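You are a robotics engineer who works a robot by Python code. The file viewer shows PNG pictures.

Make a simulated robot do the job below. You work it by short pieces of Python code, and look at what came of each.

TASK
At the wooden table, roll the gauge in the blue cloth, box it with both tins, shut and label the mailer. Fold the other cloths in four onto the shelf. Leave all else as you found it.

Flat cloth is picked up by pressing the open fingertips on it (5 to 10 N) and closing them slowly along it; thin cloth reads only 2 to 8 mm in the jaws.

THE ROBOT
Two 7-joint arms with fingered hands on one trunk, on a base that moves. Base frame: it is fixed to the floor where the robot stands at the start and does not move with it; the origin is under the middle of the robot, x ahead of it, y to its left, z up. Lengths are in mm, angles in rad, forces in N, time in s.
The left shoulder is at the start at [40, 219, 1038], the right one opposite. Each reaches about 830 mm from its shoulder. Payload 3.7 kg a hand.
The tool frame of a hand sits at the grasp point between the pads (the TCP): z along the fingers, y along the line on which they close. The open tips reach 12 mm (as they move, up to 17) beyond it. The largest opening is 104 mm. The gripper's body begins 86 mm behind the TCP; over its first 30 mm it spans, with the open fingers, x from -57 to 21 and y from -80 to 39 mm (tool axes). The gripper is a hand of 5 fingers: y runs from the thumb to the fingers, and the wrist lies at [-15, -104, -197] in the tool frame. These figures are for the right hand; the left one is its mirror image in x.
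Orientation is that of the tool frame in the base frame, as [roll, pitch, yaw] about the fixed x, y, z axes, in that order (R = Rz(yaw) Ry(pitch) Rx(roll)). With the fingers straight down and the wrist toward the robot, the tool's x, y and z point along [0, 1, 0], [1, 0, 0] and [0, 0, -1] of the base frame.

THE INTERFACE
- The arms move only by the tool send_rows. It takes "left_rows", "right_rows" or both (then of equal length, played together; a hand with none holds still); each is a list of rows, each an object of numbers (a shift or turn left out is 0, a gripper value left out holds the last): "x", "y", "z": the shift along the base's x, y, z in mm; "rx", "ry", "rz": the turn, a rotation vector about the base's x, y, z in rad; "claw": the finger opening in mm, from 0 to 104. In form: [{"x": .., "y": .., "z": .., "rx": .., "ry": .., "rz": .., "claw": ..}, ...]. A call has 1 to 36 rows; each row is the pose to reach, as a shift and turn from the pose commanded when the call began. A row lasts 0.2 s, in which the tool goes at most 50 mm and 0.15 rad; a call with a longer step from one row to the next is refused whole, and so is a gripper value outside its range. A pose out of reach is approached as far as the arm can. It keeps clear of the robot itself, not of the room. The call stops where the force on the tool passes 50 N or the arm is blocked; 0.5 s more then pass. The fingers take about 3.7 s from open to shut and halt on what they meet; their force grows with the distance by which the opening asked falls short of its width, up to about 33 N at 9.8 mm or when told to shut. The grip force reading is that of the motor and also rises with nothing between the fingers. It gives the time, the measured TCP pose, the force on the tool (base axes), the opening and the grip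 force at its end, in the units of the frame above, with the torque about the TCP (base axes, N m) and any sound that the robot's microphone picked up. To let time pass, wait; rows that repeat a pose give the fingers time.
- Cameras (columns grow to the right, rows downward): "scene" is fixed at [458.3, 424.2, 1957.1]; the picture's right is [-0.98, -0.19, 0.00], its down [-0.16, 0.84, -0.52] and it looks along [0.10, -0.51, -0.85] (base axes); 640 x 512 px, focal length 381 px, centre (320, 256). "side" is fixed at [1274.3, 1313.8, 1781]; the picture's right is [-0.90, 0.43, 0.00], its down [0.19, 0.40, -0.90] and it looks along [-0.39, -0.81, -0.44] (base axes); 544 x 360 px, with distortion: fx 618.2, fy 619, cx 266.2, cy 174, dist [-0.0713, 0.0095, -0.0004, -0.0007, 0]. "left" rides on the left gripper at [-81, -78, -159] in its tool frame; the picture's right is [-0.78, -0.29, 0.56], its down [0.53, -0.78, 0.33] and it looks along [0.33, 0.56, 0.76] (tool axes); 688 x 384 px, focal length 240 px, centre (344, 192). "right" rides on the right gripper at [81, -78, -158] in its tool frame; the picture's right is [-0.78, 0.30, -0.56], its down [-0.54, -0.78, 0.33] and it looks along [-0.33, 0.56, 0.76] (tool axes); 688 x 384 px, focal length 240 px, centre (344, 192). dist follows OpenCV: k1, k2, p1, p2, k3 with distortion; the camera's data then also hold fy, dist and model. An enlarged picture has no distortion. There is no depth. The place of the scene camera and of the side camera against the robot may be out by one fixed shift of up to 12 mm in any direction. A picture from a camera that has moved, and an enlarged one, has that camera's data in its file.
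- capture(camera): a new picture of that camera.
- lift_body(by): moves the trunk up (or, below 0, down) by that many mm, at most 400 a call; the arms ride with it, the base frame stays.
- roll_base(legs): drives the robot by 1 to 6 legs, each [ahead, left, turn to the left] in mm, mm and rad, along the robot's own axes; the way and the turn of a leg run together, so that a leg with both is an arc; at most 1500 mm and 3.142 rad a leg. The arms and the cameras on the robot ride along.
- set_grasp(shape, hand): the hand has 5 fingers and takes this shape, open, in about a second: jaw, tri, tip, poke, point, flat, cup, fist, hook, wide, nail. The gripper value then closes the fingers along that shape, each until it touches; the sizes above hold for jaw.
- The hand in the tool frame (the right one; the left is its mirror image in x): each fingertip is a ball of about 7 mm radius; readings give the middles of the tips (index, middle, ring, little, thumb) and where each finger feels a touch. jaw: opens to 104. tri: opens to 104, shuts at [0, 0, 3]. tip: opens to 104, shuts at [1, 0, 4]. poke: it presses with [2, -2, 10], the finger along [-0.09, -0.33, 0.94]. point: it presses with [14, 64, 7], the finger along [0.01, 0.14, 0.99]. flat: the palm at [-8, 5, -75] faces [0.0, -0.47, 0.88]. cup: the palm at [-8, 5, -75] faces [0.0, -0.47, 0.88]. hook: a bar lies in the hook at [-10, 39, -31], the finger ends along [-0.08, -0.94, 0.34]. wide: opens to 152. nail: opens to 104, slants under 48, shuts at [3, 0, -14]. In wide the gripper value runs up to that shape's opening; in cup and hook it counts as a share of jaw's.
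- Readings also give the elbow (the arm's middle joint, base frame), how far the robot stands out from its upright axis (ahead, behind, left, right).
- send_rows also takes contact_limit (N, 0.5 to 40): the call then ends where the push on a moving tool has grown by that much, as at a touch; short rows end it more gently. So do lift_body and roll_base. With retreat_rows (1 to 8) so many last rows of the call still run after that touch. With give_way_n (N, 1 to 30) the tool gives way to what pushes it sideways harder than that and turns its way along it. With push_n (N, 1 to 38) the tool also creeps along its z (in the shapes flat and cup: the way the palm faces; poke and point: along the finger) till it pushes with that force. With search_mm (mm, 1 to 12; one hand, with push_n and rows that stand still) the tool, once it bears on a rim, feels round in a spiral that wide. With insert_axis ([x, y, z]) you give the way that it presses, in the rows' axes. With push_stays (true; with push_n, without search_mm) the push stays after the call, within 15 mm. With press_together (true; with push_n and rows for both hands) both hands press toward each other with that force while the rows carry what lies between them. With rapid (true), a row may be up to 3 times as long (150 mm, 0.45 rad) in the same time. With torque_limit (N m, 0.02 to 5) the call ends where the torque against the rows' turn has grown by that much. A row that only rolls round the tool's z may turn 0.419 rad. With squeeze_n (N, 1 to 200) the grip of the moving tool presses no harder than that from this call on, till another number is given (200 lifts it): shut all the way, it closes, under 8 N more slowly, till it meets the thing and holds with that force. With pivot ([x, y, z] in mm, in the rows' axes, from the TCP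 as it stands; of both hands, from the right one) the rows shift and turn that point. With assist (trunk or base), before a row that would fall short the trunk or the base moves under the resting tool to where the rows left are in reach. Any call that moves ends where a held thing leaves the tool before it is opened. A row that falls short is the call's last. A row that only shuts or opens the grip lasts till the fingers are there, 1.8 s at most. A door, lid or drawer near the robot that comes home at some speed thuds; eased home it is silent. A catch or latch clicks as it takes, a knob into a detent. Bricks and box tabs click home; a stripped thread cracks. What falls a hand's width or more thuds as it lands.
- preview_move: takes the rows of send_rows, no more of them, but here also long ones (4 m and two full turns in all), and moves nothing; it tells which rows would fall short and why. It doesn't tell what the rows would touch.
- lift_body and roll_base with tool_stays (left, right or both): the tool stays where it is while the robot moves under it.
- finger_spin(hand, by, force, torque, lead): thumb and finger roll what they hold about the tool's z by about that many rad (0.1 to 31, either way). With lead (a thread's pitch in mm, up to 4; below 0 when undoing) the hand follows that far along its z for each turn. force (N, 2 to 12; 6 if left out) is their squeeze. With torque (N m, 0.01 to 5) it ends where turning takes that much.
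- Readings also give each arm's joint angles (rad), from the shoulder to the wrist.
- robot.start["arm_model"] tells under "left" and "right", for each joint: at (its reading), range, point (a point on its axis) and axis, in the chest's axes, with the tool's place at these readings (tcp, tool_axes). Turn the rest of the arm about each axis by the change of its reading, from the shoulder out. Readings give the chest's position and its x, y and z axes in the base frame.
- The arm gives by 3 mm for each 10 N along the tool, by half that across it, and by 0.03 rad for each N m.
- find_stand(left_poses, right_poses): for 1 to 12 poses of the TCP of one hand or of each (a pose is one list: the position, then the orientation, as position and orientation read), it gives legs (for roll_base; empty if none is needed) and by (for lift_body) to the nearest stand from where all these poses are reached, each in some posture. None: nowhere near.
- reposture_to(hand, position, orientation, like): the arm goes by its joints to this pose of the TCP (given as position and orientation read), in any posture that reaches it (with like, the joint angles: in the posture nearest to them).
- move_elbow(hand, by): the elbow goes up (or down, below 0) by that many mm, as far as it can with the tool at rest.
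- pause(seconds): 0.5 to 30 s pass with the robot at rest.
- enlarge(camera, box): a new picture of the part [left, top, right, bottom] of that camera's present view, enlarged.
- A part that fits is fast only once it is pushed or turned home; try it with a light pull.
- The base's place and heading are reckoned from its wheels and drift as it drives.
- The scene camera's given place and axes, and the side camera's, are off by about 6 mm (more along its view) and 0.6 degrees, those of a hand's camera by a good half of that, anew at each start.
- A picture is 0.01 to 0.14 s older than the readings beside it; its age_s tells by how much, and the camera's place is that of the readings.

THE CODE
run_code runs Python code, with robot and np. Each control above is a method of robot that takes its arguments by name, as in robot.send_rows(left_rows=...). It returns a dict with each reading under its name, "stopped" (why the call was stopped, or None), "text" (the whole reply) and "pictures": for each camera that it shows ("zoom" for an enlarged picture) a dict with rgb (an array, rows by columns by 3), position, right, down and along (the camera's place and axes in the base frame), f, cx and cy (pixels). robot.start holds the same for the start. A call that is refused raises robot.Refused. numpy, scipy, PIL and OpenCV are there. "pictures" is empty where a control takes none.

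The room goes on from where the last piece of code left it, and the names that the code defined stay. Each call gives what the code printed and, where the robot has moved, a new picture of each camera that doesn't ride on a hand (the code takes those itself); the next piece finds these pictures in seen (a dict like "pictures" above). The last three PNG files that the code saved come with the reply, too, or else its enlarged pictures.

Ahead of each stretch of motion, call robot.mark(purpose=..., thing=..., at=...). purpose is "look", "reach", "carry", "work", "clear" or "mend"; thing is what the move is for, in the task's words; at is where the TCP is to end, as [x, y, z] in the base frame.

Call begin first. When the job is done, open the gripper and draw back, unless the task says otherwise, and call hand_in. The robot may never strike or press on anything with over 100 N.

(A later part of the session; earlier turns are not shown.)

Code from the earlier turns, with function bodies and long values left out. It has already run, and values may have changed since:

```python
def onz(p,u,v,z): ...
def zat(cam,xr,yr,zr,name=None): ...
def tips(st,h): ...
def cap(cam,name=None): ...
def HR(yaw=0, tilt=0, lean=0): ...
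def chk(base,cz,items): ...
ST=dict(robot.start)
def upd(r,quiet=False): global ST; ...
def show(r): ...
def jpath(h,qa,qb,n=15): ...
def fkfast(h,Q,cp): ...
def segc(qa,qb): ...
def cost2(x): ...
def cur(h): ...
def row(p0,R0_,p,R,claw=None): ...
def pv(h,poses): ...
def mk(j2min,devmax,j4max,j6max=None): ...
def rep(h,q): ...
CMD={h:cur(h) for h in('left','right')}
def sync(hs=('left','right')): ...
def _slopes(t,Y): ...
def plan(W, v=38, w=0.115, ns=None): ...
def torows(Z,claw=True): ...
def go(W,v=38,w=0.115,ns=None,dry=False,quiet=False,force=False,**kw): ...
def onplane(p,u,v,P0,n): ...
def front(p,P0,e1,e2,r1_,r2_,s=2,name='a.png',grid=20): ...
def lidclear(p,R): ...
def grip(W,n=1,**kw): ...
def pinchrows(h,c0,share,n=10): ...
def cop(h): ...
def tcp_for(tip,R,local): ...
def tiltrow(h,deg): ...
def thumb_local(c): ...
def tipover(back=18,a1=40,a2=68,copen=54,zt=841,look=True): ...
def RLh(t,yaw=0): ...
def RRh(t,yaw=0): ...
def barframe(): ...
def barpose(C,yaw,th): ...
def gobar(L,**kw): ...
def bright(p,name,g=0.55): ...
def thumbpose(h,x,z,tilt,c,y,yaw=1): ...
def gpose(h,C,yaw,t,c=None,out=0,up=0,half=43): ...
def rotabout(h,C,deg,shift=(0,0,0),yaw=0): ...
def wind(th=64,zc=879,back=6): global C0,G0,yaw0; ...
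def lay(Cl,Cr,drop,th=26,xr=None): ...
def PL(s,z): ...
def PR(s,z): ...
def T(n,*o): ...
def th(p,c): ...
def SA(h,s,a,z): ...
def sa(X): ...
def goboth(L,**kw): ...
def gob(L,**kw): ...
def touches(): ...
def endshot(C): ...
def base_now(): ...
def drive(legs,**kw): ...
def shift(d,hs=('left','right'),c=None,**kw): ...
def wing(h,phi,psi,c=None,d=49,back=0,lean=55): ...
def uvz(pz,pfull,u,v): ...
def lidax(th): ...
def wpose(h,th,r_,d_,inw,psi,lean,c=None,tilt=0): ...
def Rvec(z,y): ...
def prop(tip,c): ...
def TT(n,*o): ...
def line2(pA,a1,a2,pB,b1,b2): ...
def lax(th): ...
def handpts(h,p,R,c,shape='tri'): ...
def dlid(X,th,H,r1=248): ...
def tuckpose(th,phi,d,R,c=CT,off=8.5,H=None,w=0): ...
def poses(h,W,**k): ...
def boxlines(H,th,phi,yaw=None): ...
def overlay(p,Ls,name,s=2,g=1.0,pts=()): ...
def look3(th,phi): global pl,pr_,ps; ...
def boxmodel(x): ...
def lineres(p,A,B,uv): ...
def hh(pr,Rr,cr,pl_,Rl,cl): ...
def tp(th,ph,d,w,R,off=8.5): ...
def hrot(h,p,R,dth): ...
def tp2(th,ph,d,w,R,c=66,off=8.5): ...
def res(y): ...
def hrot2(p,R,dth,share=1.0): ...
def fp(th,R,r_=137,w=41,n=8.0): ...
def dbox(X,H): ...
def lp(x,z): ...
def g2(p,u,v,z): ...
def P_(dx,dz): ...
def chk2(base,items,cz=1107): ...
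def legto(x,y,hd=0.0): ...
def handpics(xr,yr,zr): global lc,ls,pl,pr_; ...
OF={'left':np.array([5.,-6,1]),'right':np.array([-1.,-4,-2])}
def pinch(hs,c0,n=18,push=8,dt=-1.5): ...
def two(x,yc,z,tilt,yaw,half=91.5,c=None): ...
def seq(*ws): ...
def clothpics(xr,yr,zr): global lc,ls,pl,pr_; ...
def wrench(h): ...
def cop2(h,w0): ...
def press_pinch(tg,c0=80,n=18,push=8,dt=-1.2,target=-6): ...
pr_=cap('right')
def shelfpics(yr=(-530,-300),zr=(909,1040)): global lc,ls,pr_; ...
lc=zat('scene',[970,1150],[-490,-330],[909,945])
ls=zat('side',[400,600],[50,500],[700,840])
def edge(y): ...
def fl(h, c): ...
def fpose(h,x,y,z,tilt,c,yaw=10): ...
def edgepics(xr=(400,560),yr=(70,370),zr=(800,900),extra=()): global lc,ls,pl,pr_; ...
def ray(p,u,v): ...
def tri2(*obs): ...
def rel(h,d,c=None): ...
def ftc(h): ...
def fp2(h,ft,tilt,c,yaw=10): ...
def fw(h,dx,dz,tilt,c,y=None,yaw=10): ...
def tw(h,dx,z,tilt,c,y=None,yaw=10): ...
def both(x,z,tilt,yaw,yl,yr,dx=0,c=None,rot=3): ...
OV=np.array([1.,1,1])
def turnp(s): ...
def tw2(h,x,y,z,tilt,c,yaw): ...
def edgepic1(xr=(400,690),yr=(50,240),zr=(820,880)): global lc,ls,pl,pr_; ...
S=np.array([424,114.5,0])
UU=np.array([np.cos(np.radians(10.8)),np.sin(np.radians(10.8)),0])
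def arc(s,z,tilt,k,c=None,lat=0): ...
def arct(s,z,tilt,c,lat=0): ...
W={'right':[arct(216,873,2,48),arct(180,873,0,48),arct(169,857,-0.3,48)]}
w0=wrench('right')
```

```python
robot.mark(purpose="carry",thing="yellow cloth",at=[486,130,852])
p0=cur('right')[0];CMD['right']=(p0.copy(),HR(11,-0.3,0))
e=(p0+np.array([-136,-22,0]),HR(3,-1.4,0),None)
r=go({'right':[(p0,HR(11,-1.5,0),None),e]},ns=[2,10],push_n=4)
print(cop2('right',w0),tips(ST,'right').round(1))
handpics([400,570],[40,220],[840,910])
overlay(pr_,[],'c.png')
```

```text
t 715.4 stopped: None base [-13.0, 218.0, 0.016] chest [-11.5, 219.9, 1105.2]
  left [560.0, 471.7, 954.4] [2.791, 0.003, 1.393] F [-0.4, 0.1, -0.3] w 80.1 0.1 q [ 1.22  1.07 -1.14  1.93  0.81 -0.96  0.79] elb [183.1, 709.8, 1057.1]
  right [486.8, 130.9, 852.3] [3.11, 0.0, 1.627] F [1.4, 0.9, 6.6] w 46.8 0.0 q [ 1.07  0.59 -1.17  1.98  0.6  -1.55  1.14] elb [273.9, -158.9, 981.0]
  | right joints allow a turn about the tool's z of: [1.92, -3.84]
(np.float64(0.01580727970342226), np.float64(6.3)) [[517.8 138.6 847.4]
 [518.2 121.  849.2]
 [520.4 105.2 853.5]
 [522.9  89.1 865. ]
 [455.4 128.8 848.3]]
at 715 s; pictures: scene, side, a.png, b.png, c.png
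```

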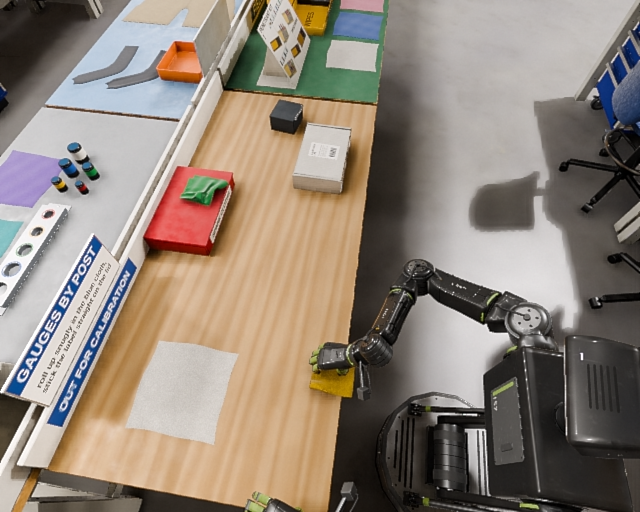

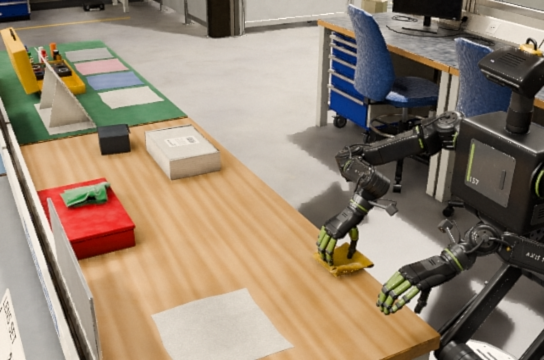

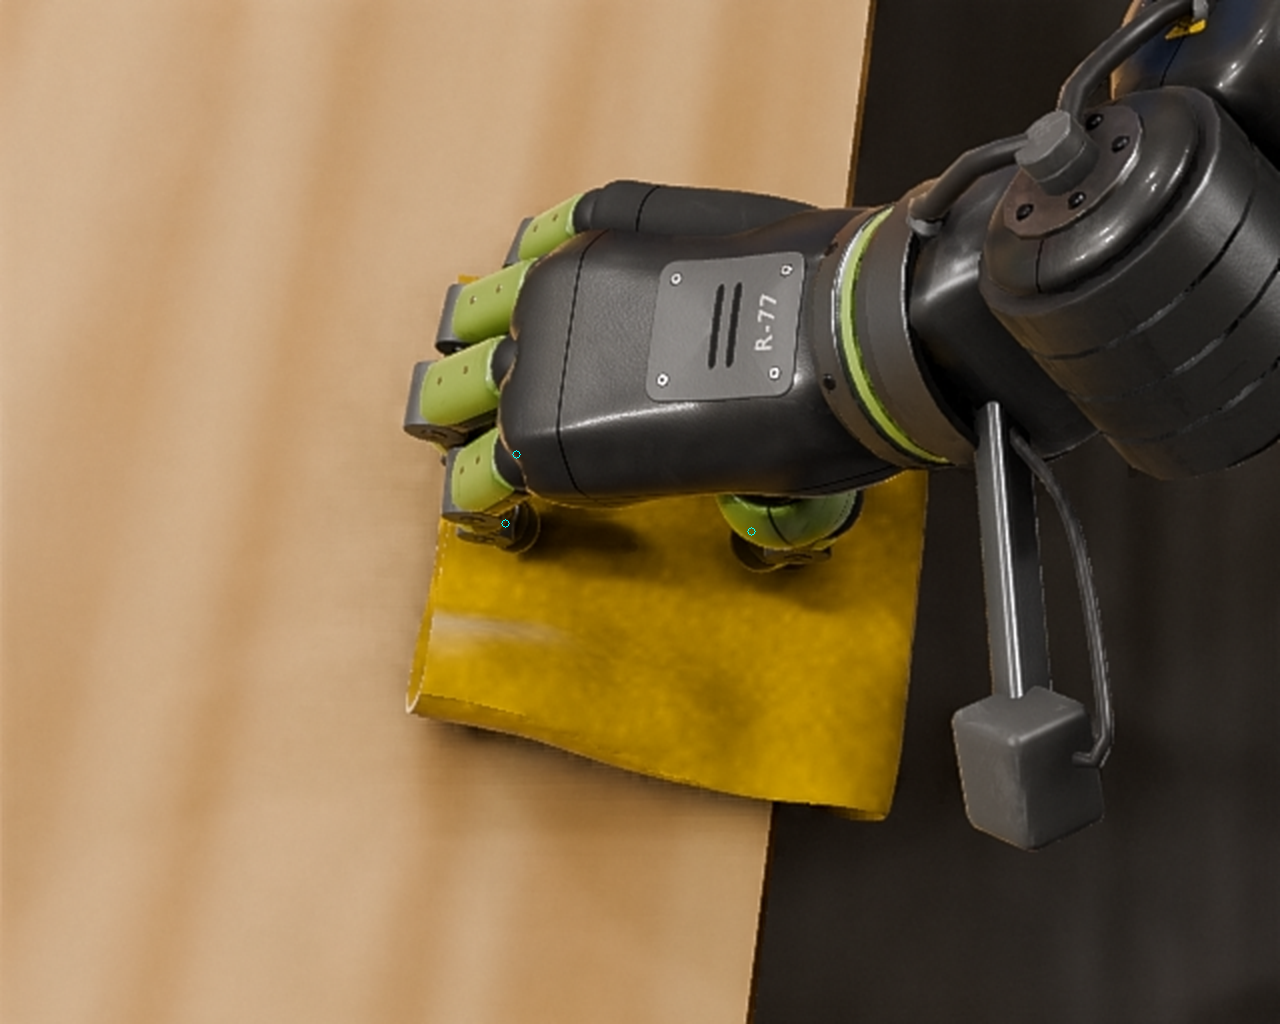

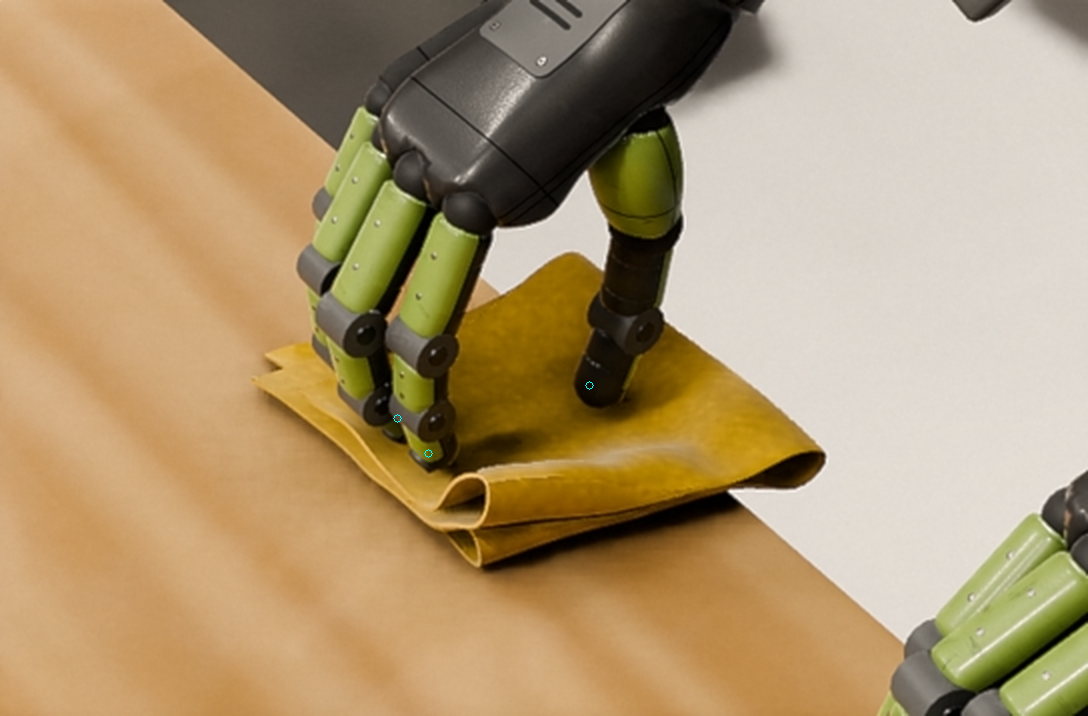

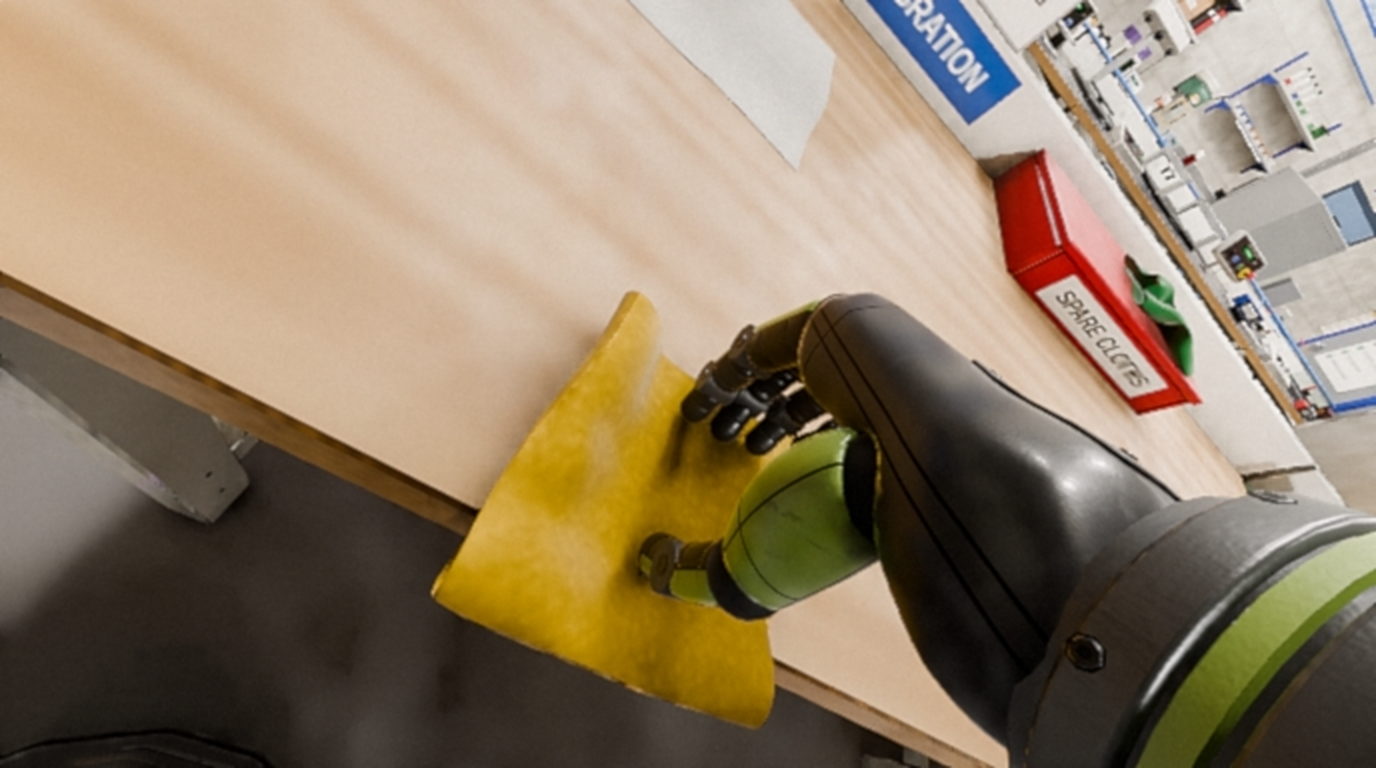

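```python
robot.mark(purpose="reach",thing="yellow cloth",at=[448,128,863])
for n,(u_,v_,z) in dict(foldL=(885,818,850),foldM=(918,560,850),hemfar=(460,277,843)).items(): print(n,onz(lc,u_/2,v_/2,z).round())
print(onz(ls,572/2,253/2,855).round())
CMD['right']=(np.r_[e[0][:2],cur('right')[0][2]-2],e[1])
ye=124;E=edge(ye)
a=tw2('right',E-11,ye,842,-56,38,4)
W={'right':[tw2('right',450,127,878,-5,52,3),tw2('right',E-44,125,872,-28,62,3),tw2('right',E-50,ye,826,-48,66,4),tw2('right',E-16,ye,812,-54,64,4),tw2('right',E-12,ye,824,-55,54,4),a]}
r=go(W,v=30,ns=[2,4,3,2,2,3])
edgepic1(xr=(400,570),yr=(40,220))
```

```text
foldL [415. 188. 850.]
foldM [416. 125. 850.]
hemfar [546.  72. 843.]
[428.  66. 855.]
t 719.3 stopped: None base [-13.0, 218.0, 0.016] chest [-12.0, 219.6, 1105.0]
  left [560.1, 471.3, 954.4] [2.791, 0.003, 1.393] F [-0.3, -0.1, -0.5] w 80.1 0.0 q [ 1.22  1.07 -1.14  1.93  0.81 -0.96  0.79] elb [184.1, 709.0, 1056.0]
  right [442.9, 128.3, 863.7] [2.161, -0.001, 1.64] F [-0.2, 0.5, -0.4] w 35.6 0.0 q [ 0.77  0.72 -1.62  2.22 -0.89 -1.49  1.66] elb [204.0, -193.0, 925.0]
  | right joints allow a turn about the tool's z of: [1.92, -5.411]
at 719 s; pictures: scene, side, a.png, b.png, c.png
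```

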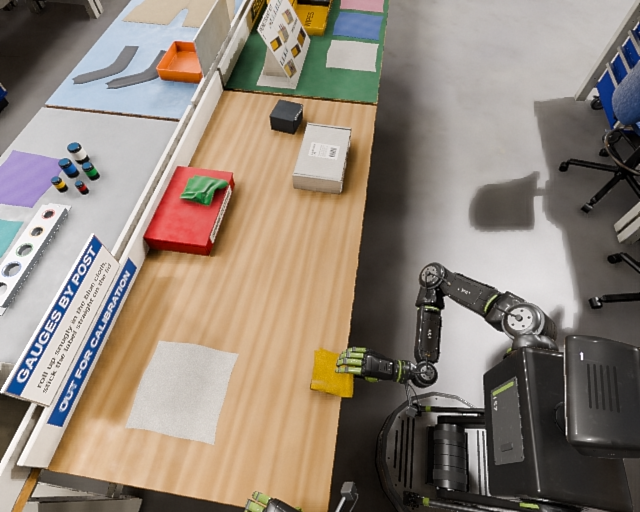

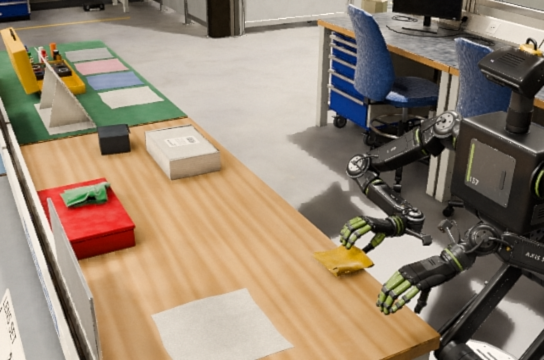

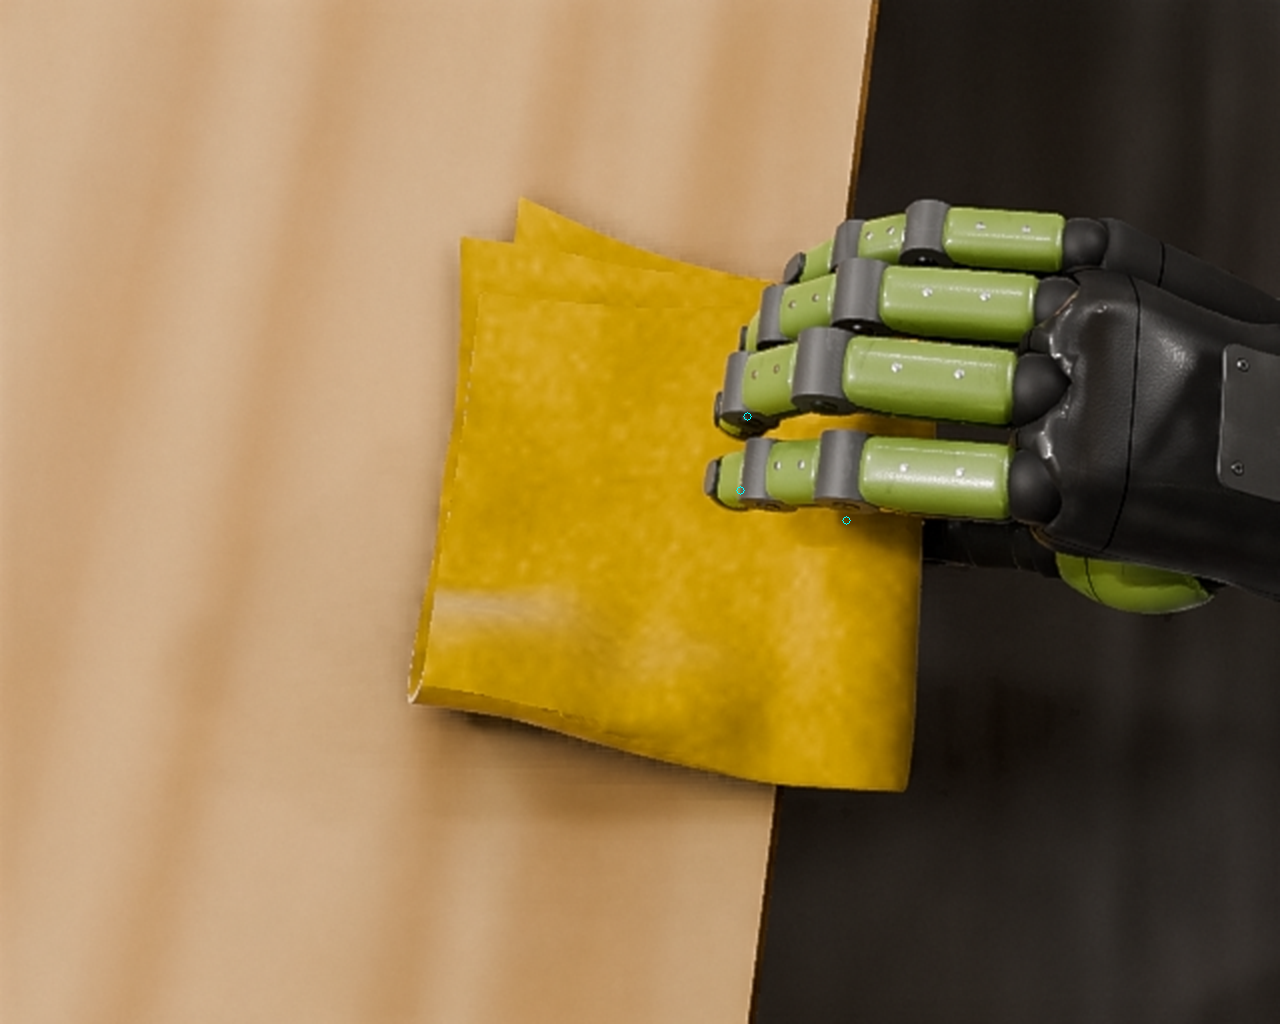

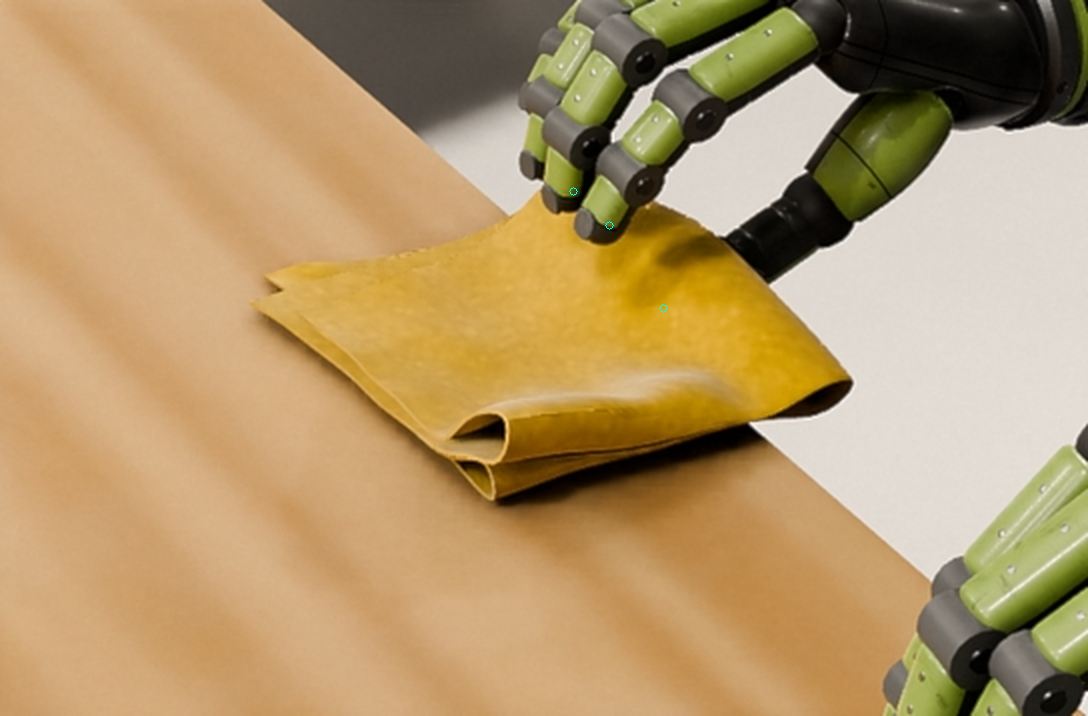

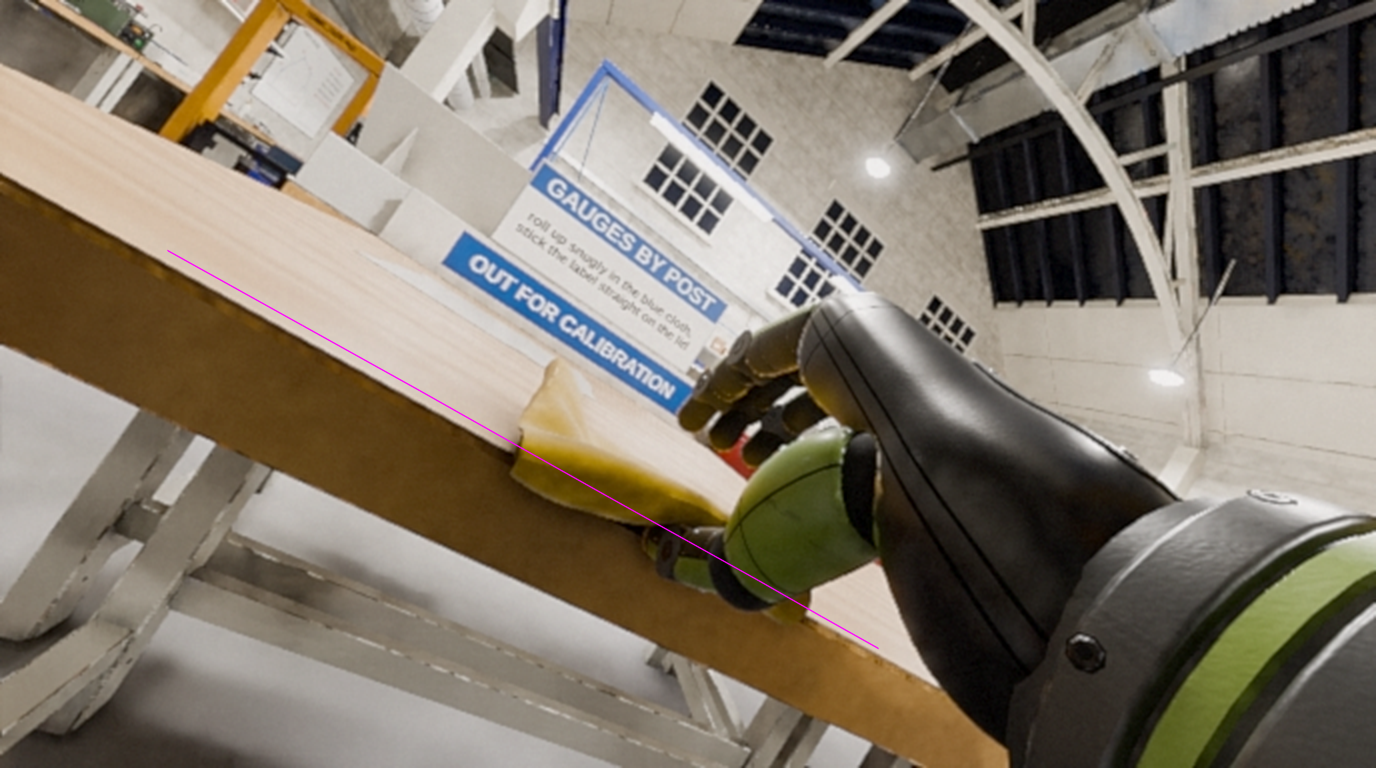

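```python
q=(a[0]+np.array([4,0.3,1]),a[1],0)
r=go({'right':[q,q]},ns=[6,2])
print((tips(ST,'right')-OF['right']).round(1))
robot.mark(purpose="carry",thing="yellow cloth",at=[985,-250,925])
W={'right':[(np.array([470,124,915.]),HR(4,-60,0),None),(np.array([560,100,1000.]),HR(4,-63,0),None),(np.array([690,60,1025.]),HR(4,-63,0),None)]}
r=go(W,v=[18,26,32])
lc=zat('scene',[660,820],[-20,140],[920,1040]);ls=zat('side',[660,820],[-20,140],[920,1040]);overlay(lc,[],'a.png');overlay(ls,[],'b.png');pr_=cap('right');overlay(pr_,[],'c.png')
```

```text
t 722.6 stopped: None base [-13.0, 218.0, 0.016] chest [-11.9, 219.6, 1105.0]
  left [560.0, 471.4, 954.5] [2.791, 0.003, 1.393] F [-0.3, 0.0, -0.4] w 80.1 0.0 q [ 1.22  1.07 -1.14  1.93  0.81 -0.96  0.79] elb [183.1, 708.9, 1055.9]
  right [446.8, 127.8, 864.7] [2.161, -0.001, 1.64] F [-0.1, 0.2, 0.1] w 4.8 33.1 q [ 0.78  0.72 -1.61  2.22 -0.88 -1.48  1.66] elb [205.1, -192.8, 925.9]
  | left_mean force: [-0.29, -0.06, -0.44]
  | right_mean force: [-0.14, 0.38, 0.06]
  | right joints allow a turn about the tool's z of: [1.92, -5.411]
[[458.9 135.2 872.8]
 [461.1 114.  872.7]
 [456.5  97.8 871.2]
 [447.8  80.3 879.4]
 [449.9 126.  867.1]]
t 725.9 stopped: None base [-13.0, 218.0, 0.014] chest [-10.9, 219.4, 1105.3]
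  left [560.1, 471.1, 954.7] [2.791, 0.003, 1.393] F [-0.1, 0.0, -0.3] w 80.1 0.0 q [ 1.22  1.07 -1.14  1.93  0.81 -0.96  0.79] elb [183.0, 710.1, 1056.9]
  right [690.1, 59.5, 1024.2] [2.042, 0.006, 1.639] F [-0.5, 0.3, -0.6] w 3.1 32.7 q [ 1.24  0.71 -1.36  1.64 -0.49 -0.85  1.72] elb [269.9, -189.9, 1027.0]
  | right joints allow a turn about the tool's z of: [3.316, -5.585]
at 727 s; pictures: scene, side, a.png, b.png, c.png
```

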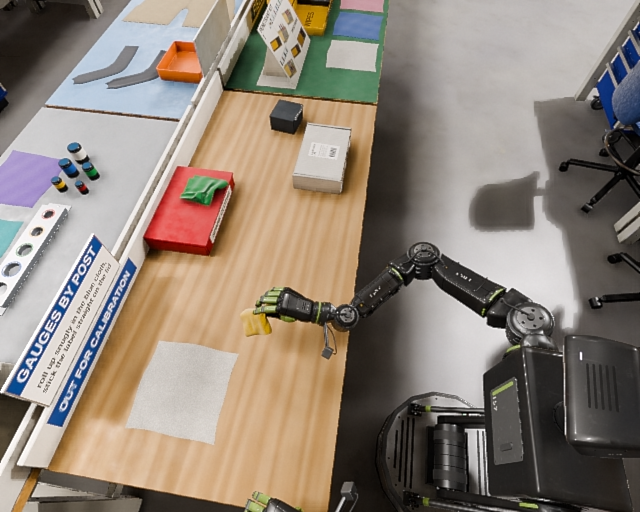

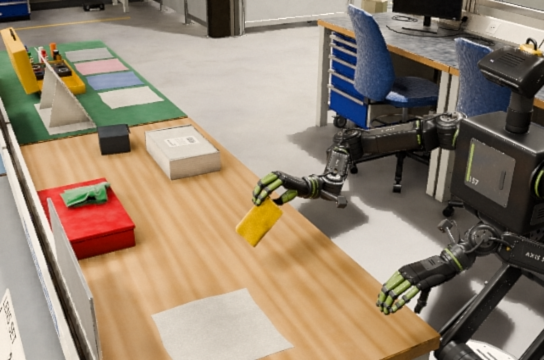

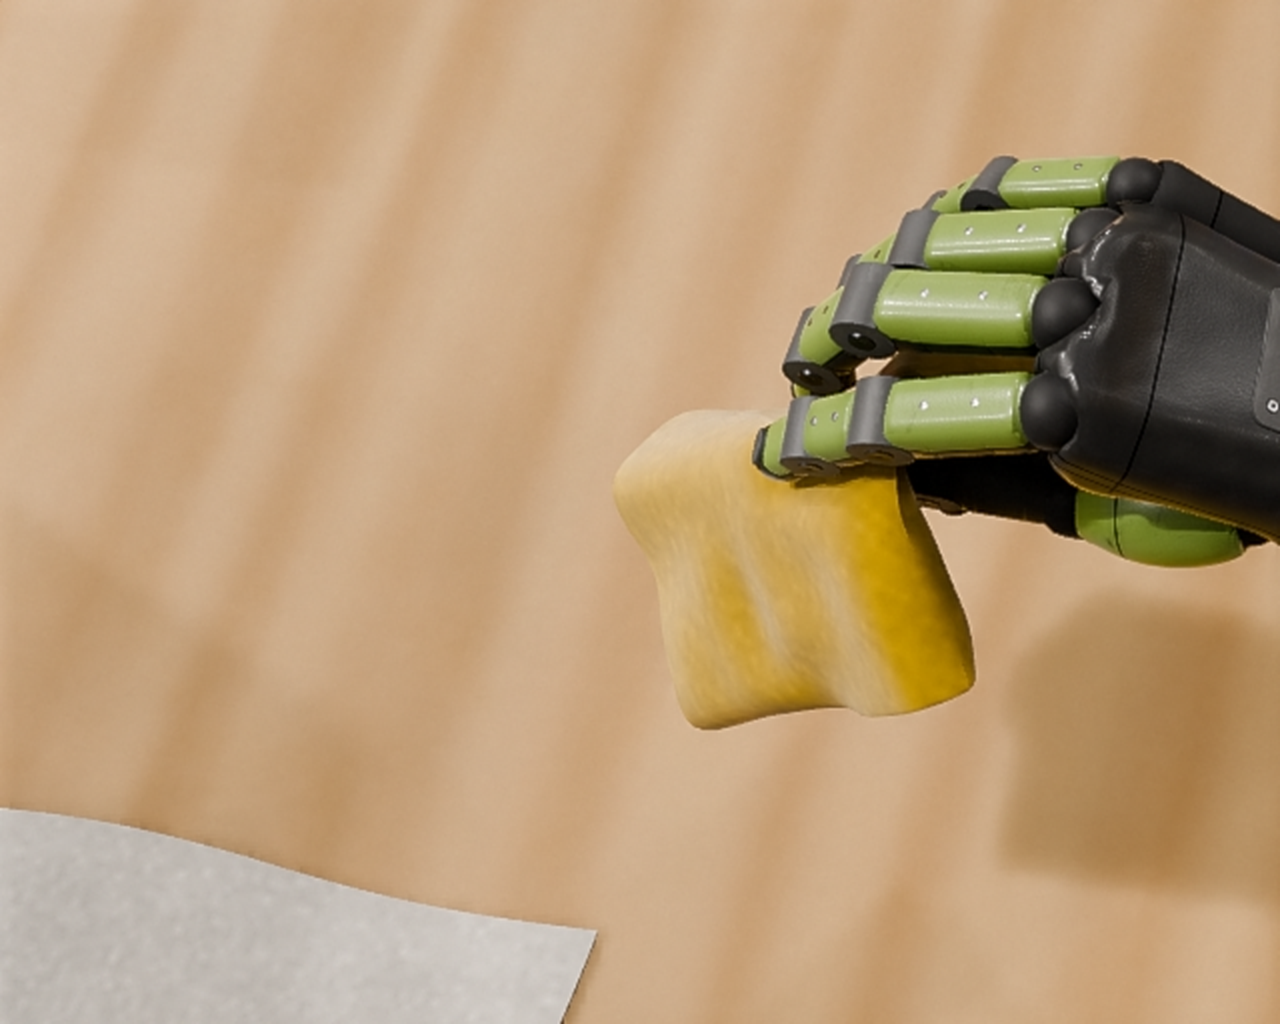

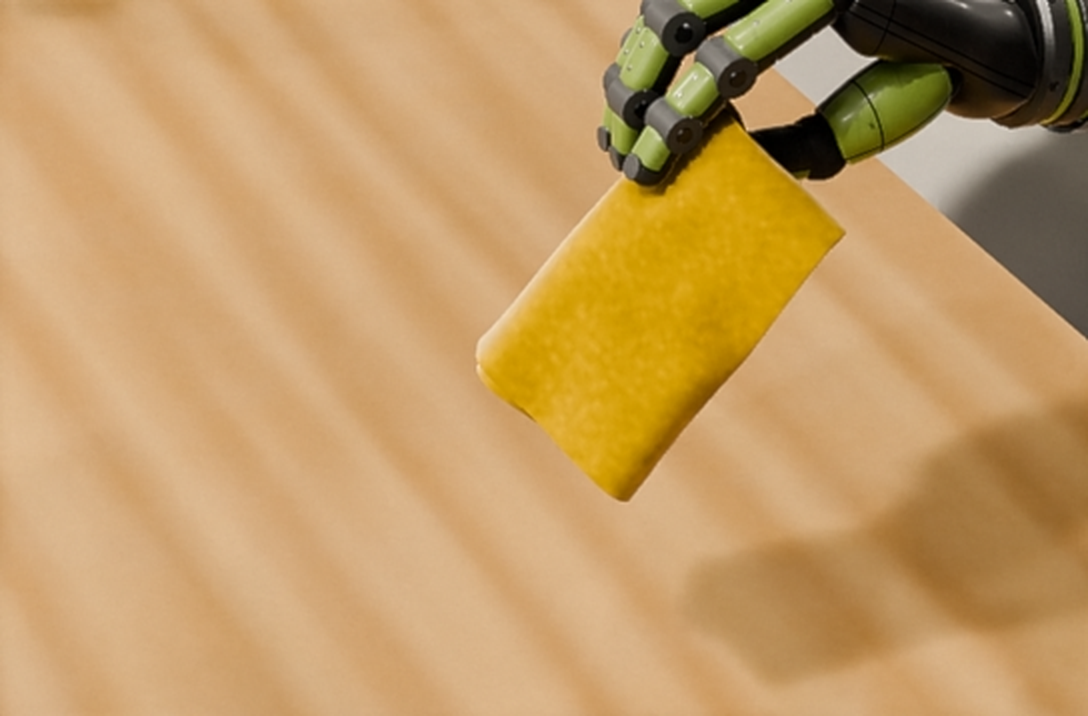

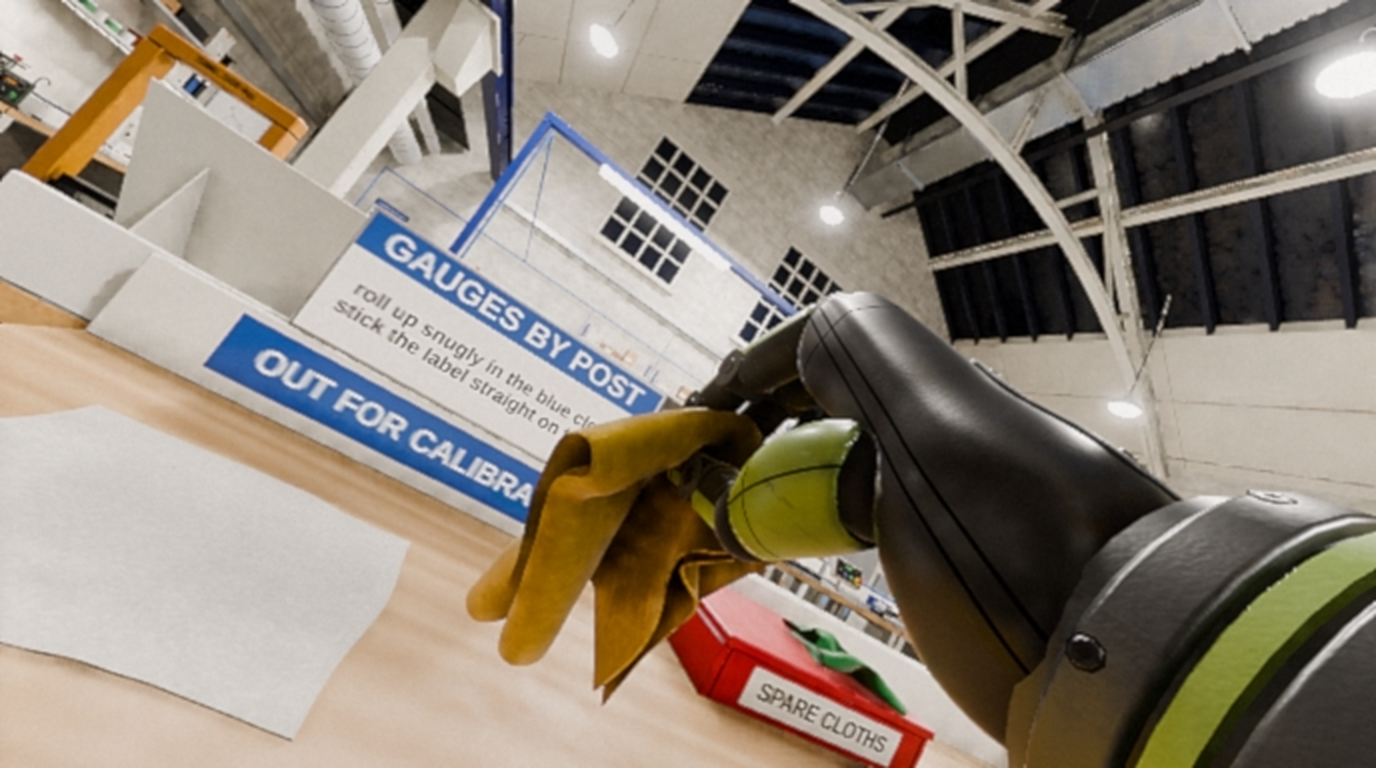

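```python
def onsph(p,u_,v_,C,Rr):
    o,d=ray(p,u_/2,v_/2);b=(o-C)@d;disc=b*b-((o-C)@(o-C)-Rr*Rr)
    return [(o+d*(-b+s*np.sqrt(max(disc,0)))-C).round() for s in(-1,1)]
C=cur('right')[0]
print('corner',onsph(pr_,603,700,C,105),'tube low',onsph(pr_,520,660,C,108),'tube top',onsph(pr_,485,615,C,108),'near right',onsph(pr_,760,565,C,65))
r=drive(legto(205,-62,0.0))
sync()
handpics([850,1130],[-480,-150],[900,1040])
print(tips(ST,'right').round())
```

```text
corner [array([-90.,  28., -46.]), array([  19.,  -24., -101.])] tube low [array([-86.,  45., -47.]), array([  27.,   14., -104.])] tube top [array([-82.,  54., -44.]), array([ 34.,  35., -96.])] near right [array([-64.,  -4., -12.]), array([ 20., -58., -21.])]
t 729.8 stopped: None base [203.5, -67.6, -0.018] chest [206.6, -65.8, 1105.1]
  left [784.4, 169.9, 954.6] [2.791, 0.003, 1.366] F [-0.1, -0.3, -0.5] w 80.1 0.1 q [ 1.22  1.07 -1.14  1.93  0.81 -0.96  0.79] elb [414.1, 419.0, 1057.2]
  right [902.6, -245.2, 1024.0] [2.04, 0.005, 1.612] F [-0.1, 0.5, -0.3] w 3.1 32.5 q [ 1.24  0.71 -1.36  1.64 -0.49 -0.85  1.72] elb [476.0, -482.9, 1026.1]
[[ 913. -238. 1034.]
 [ 910. -257. 1030.]
 [ 907. -271. 1029.]
 [ 897. -288. 1036.]
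 [ 901. -244. 1027.]]
at 730 s; pictures: scene, side, a.png, b.png
```

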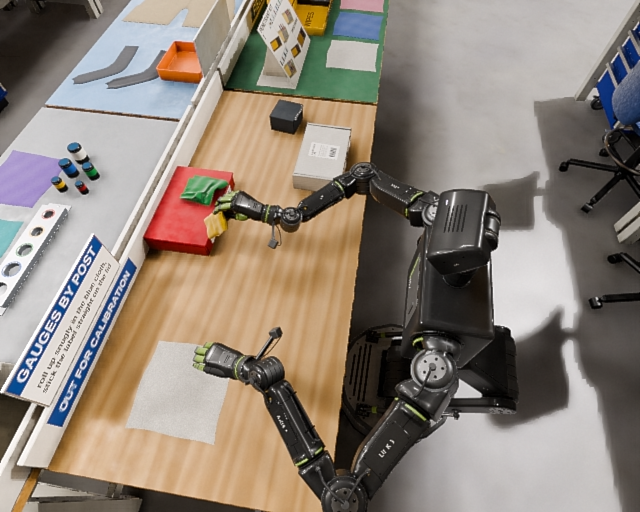

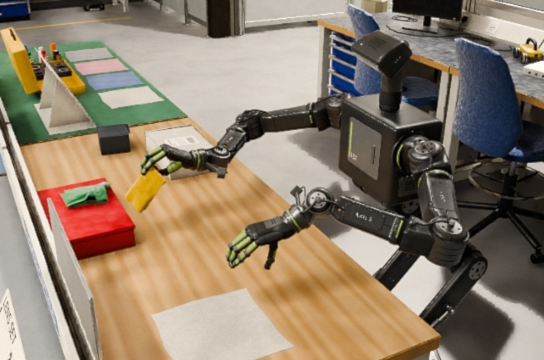

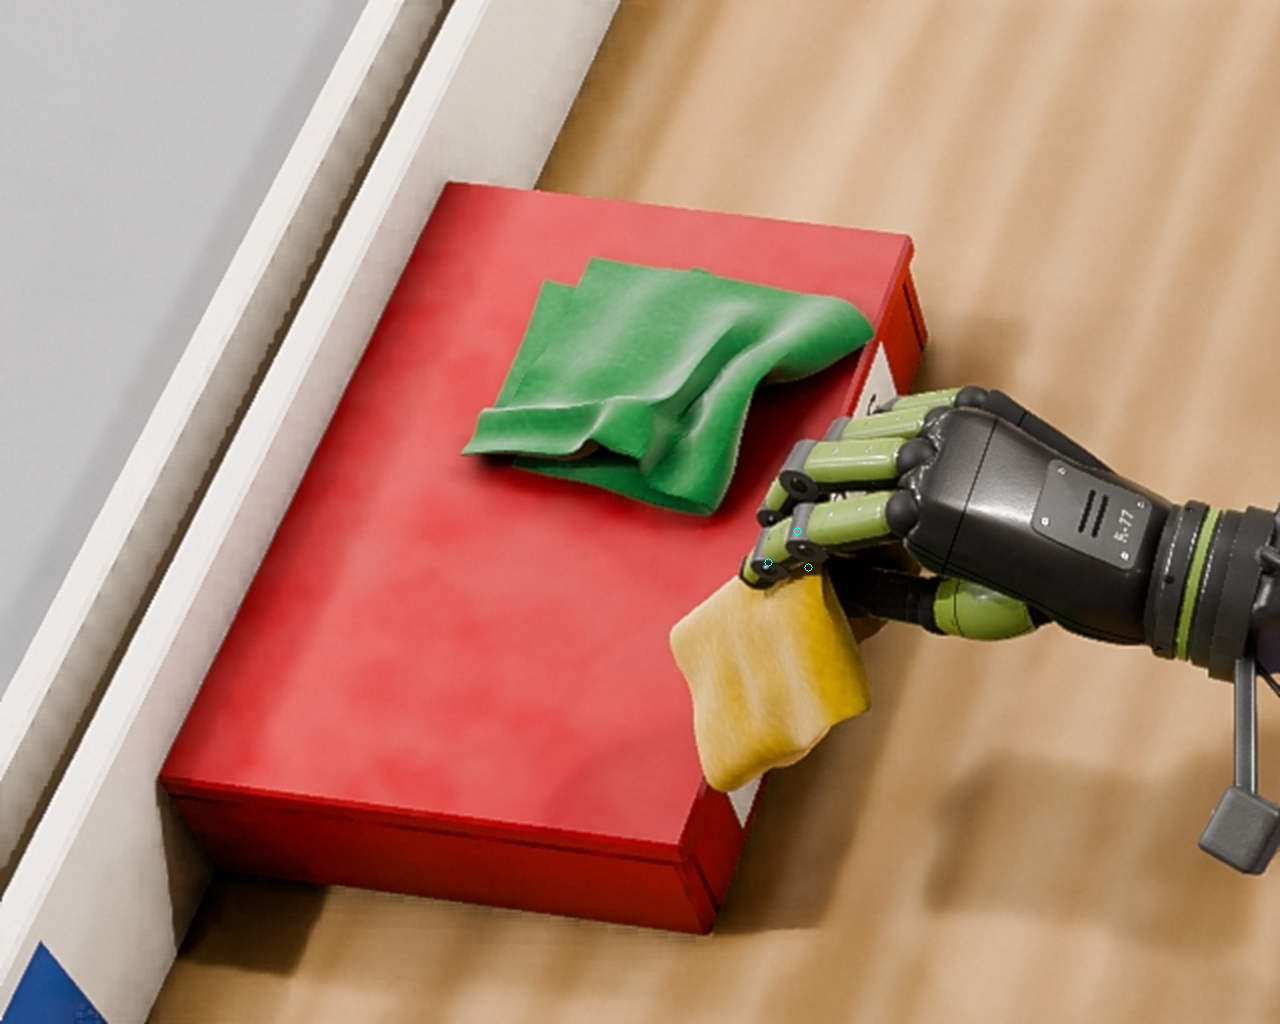

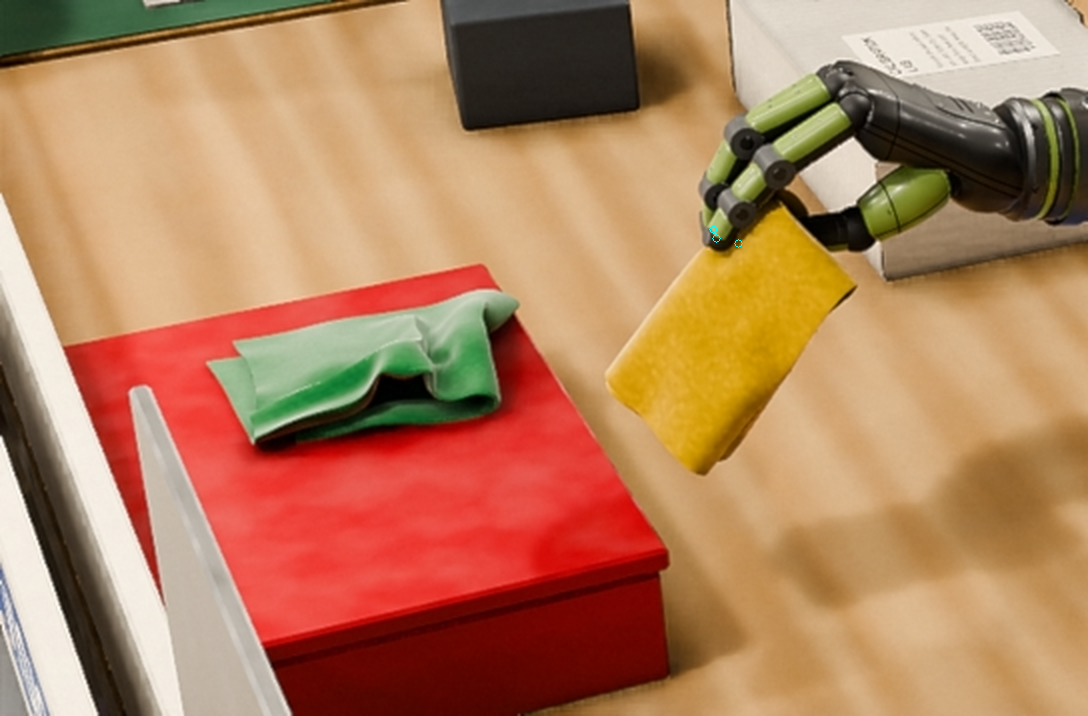

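```python
X,e_=tri2((lc,757,572),(ls,716,238));print(X,e_,tips(ST,'right')[0]-X)
OF['right']=np.array([-3.,2,-1])
W={'right':[(np.array([1052,-258,1028.]),HR(4,-44,0),None)]}
r=go(W,v=24)
shelfpics(yr=(-380,-170),zr=(909,1040))
C=cur('right')[0]
```

```text
[ 917.86 -233.61 1039.12] [0.4, 0.4] [-4.74 -3.9  -4.84]
t 731.8 stopped: None base [203.5, -67.6, -0.018] chest [207.2, -65.5, 1104.1]
  left [784.3, 170.4, 954.6] [2.791, 0.003, 1.366] F [-0.1, -0.2, -0.2] w 80.1 0.0 q [ 1.23  1.08 -1.14  1.94  0.81 -0.96  0.79] elb [414.1, 419.0, 1056.0]
  right [1053.6, -257.0, 1029.2] [2.37, -0.003, 1.643] F [-0.2, 0.5, -0.2] w 3.1 33.3 q [ 1.61  0.23 -1.78  0.52  0.65 -0.21  1.14] elb [552.0, -345.1, 1114.1]
  | right joints allow a turn about the tool's z of: [0.698, 0.0]
at 733 s; pictures: scene, side, a.png, b.png, c.png
```

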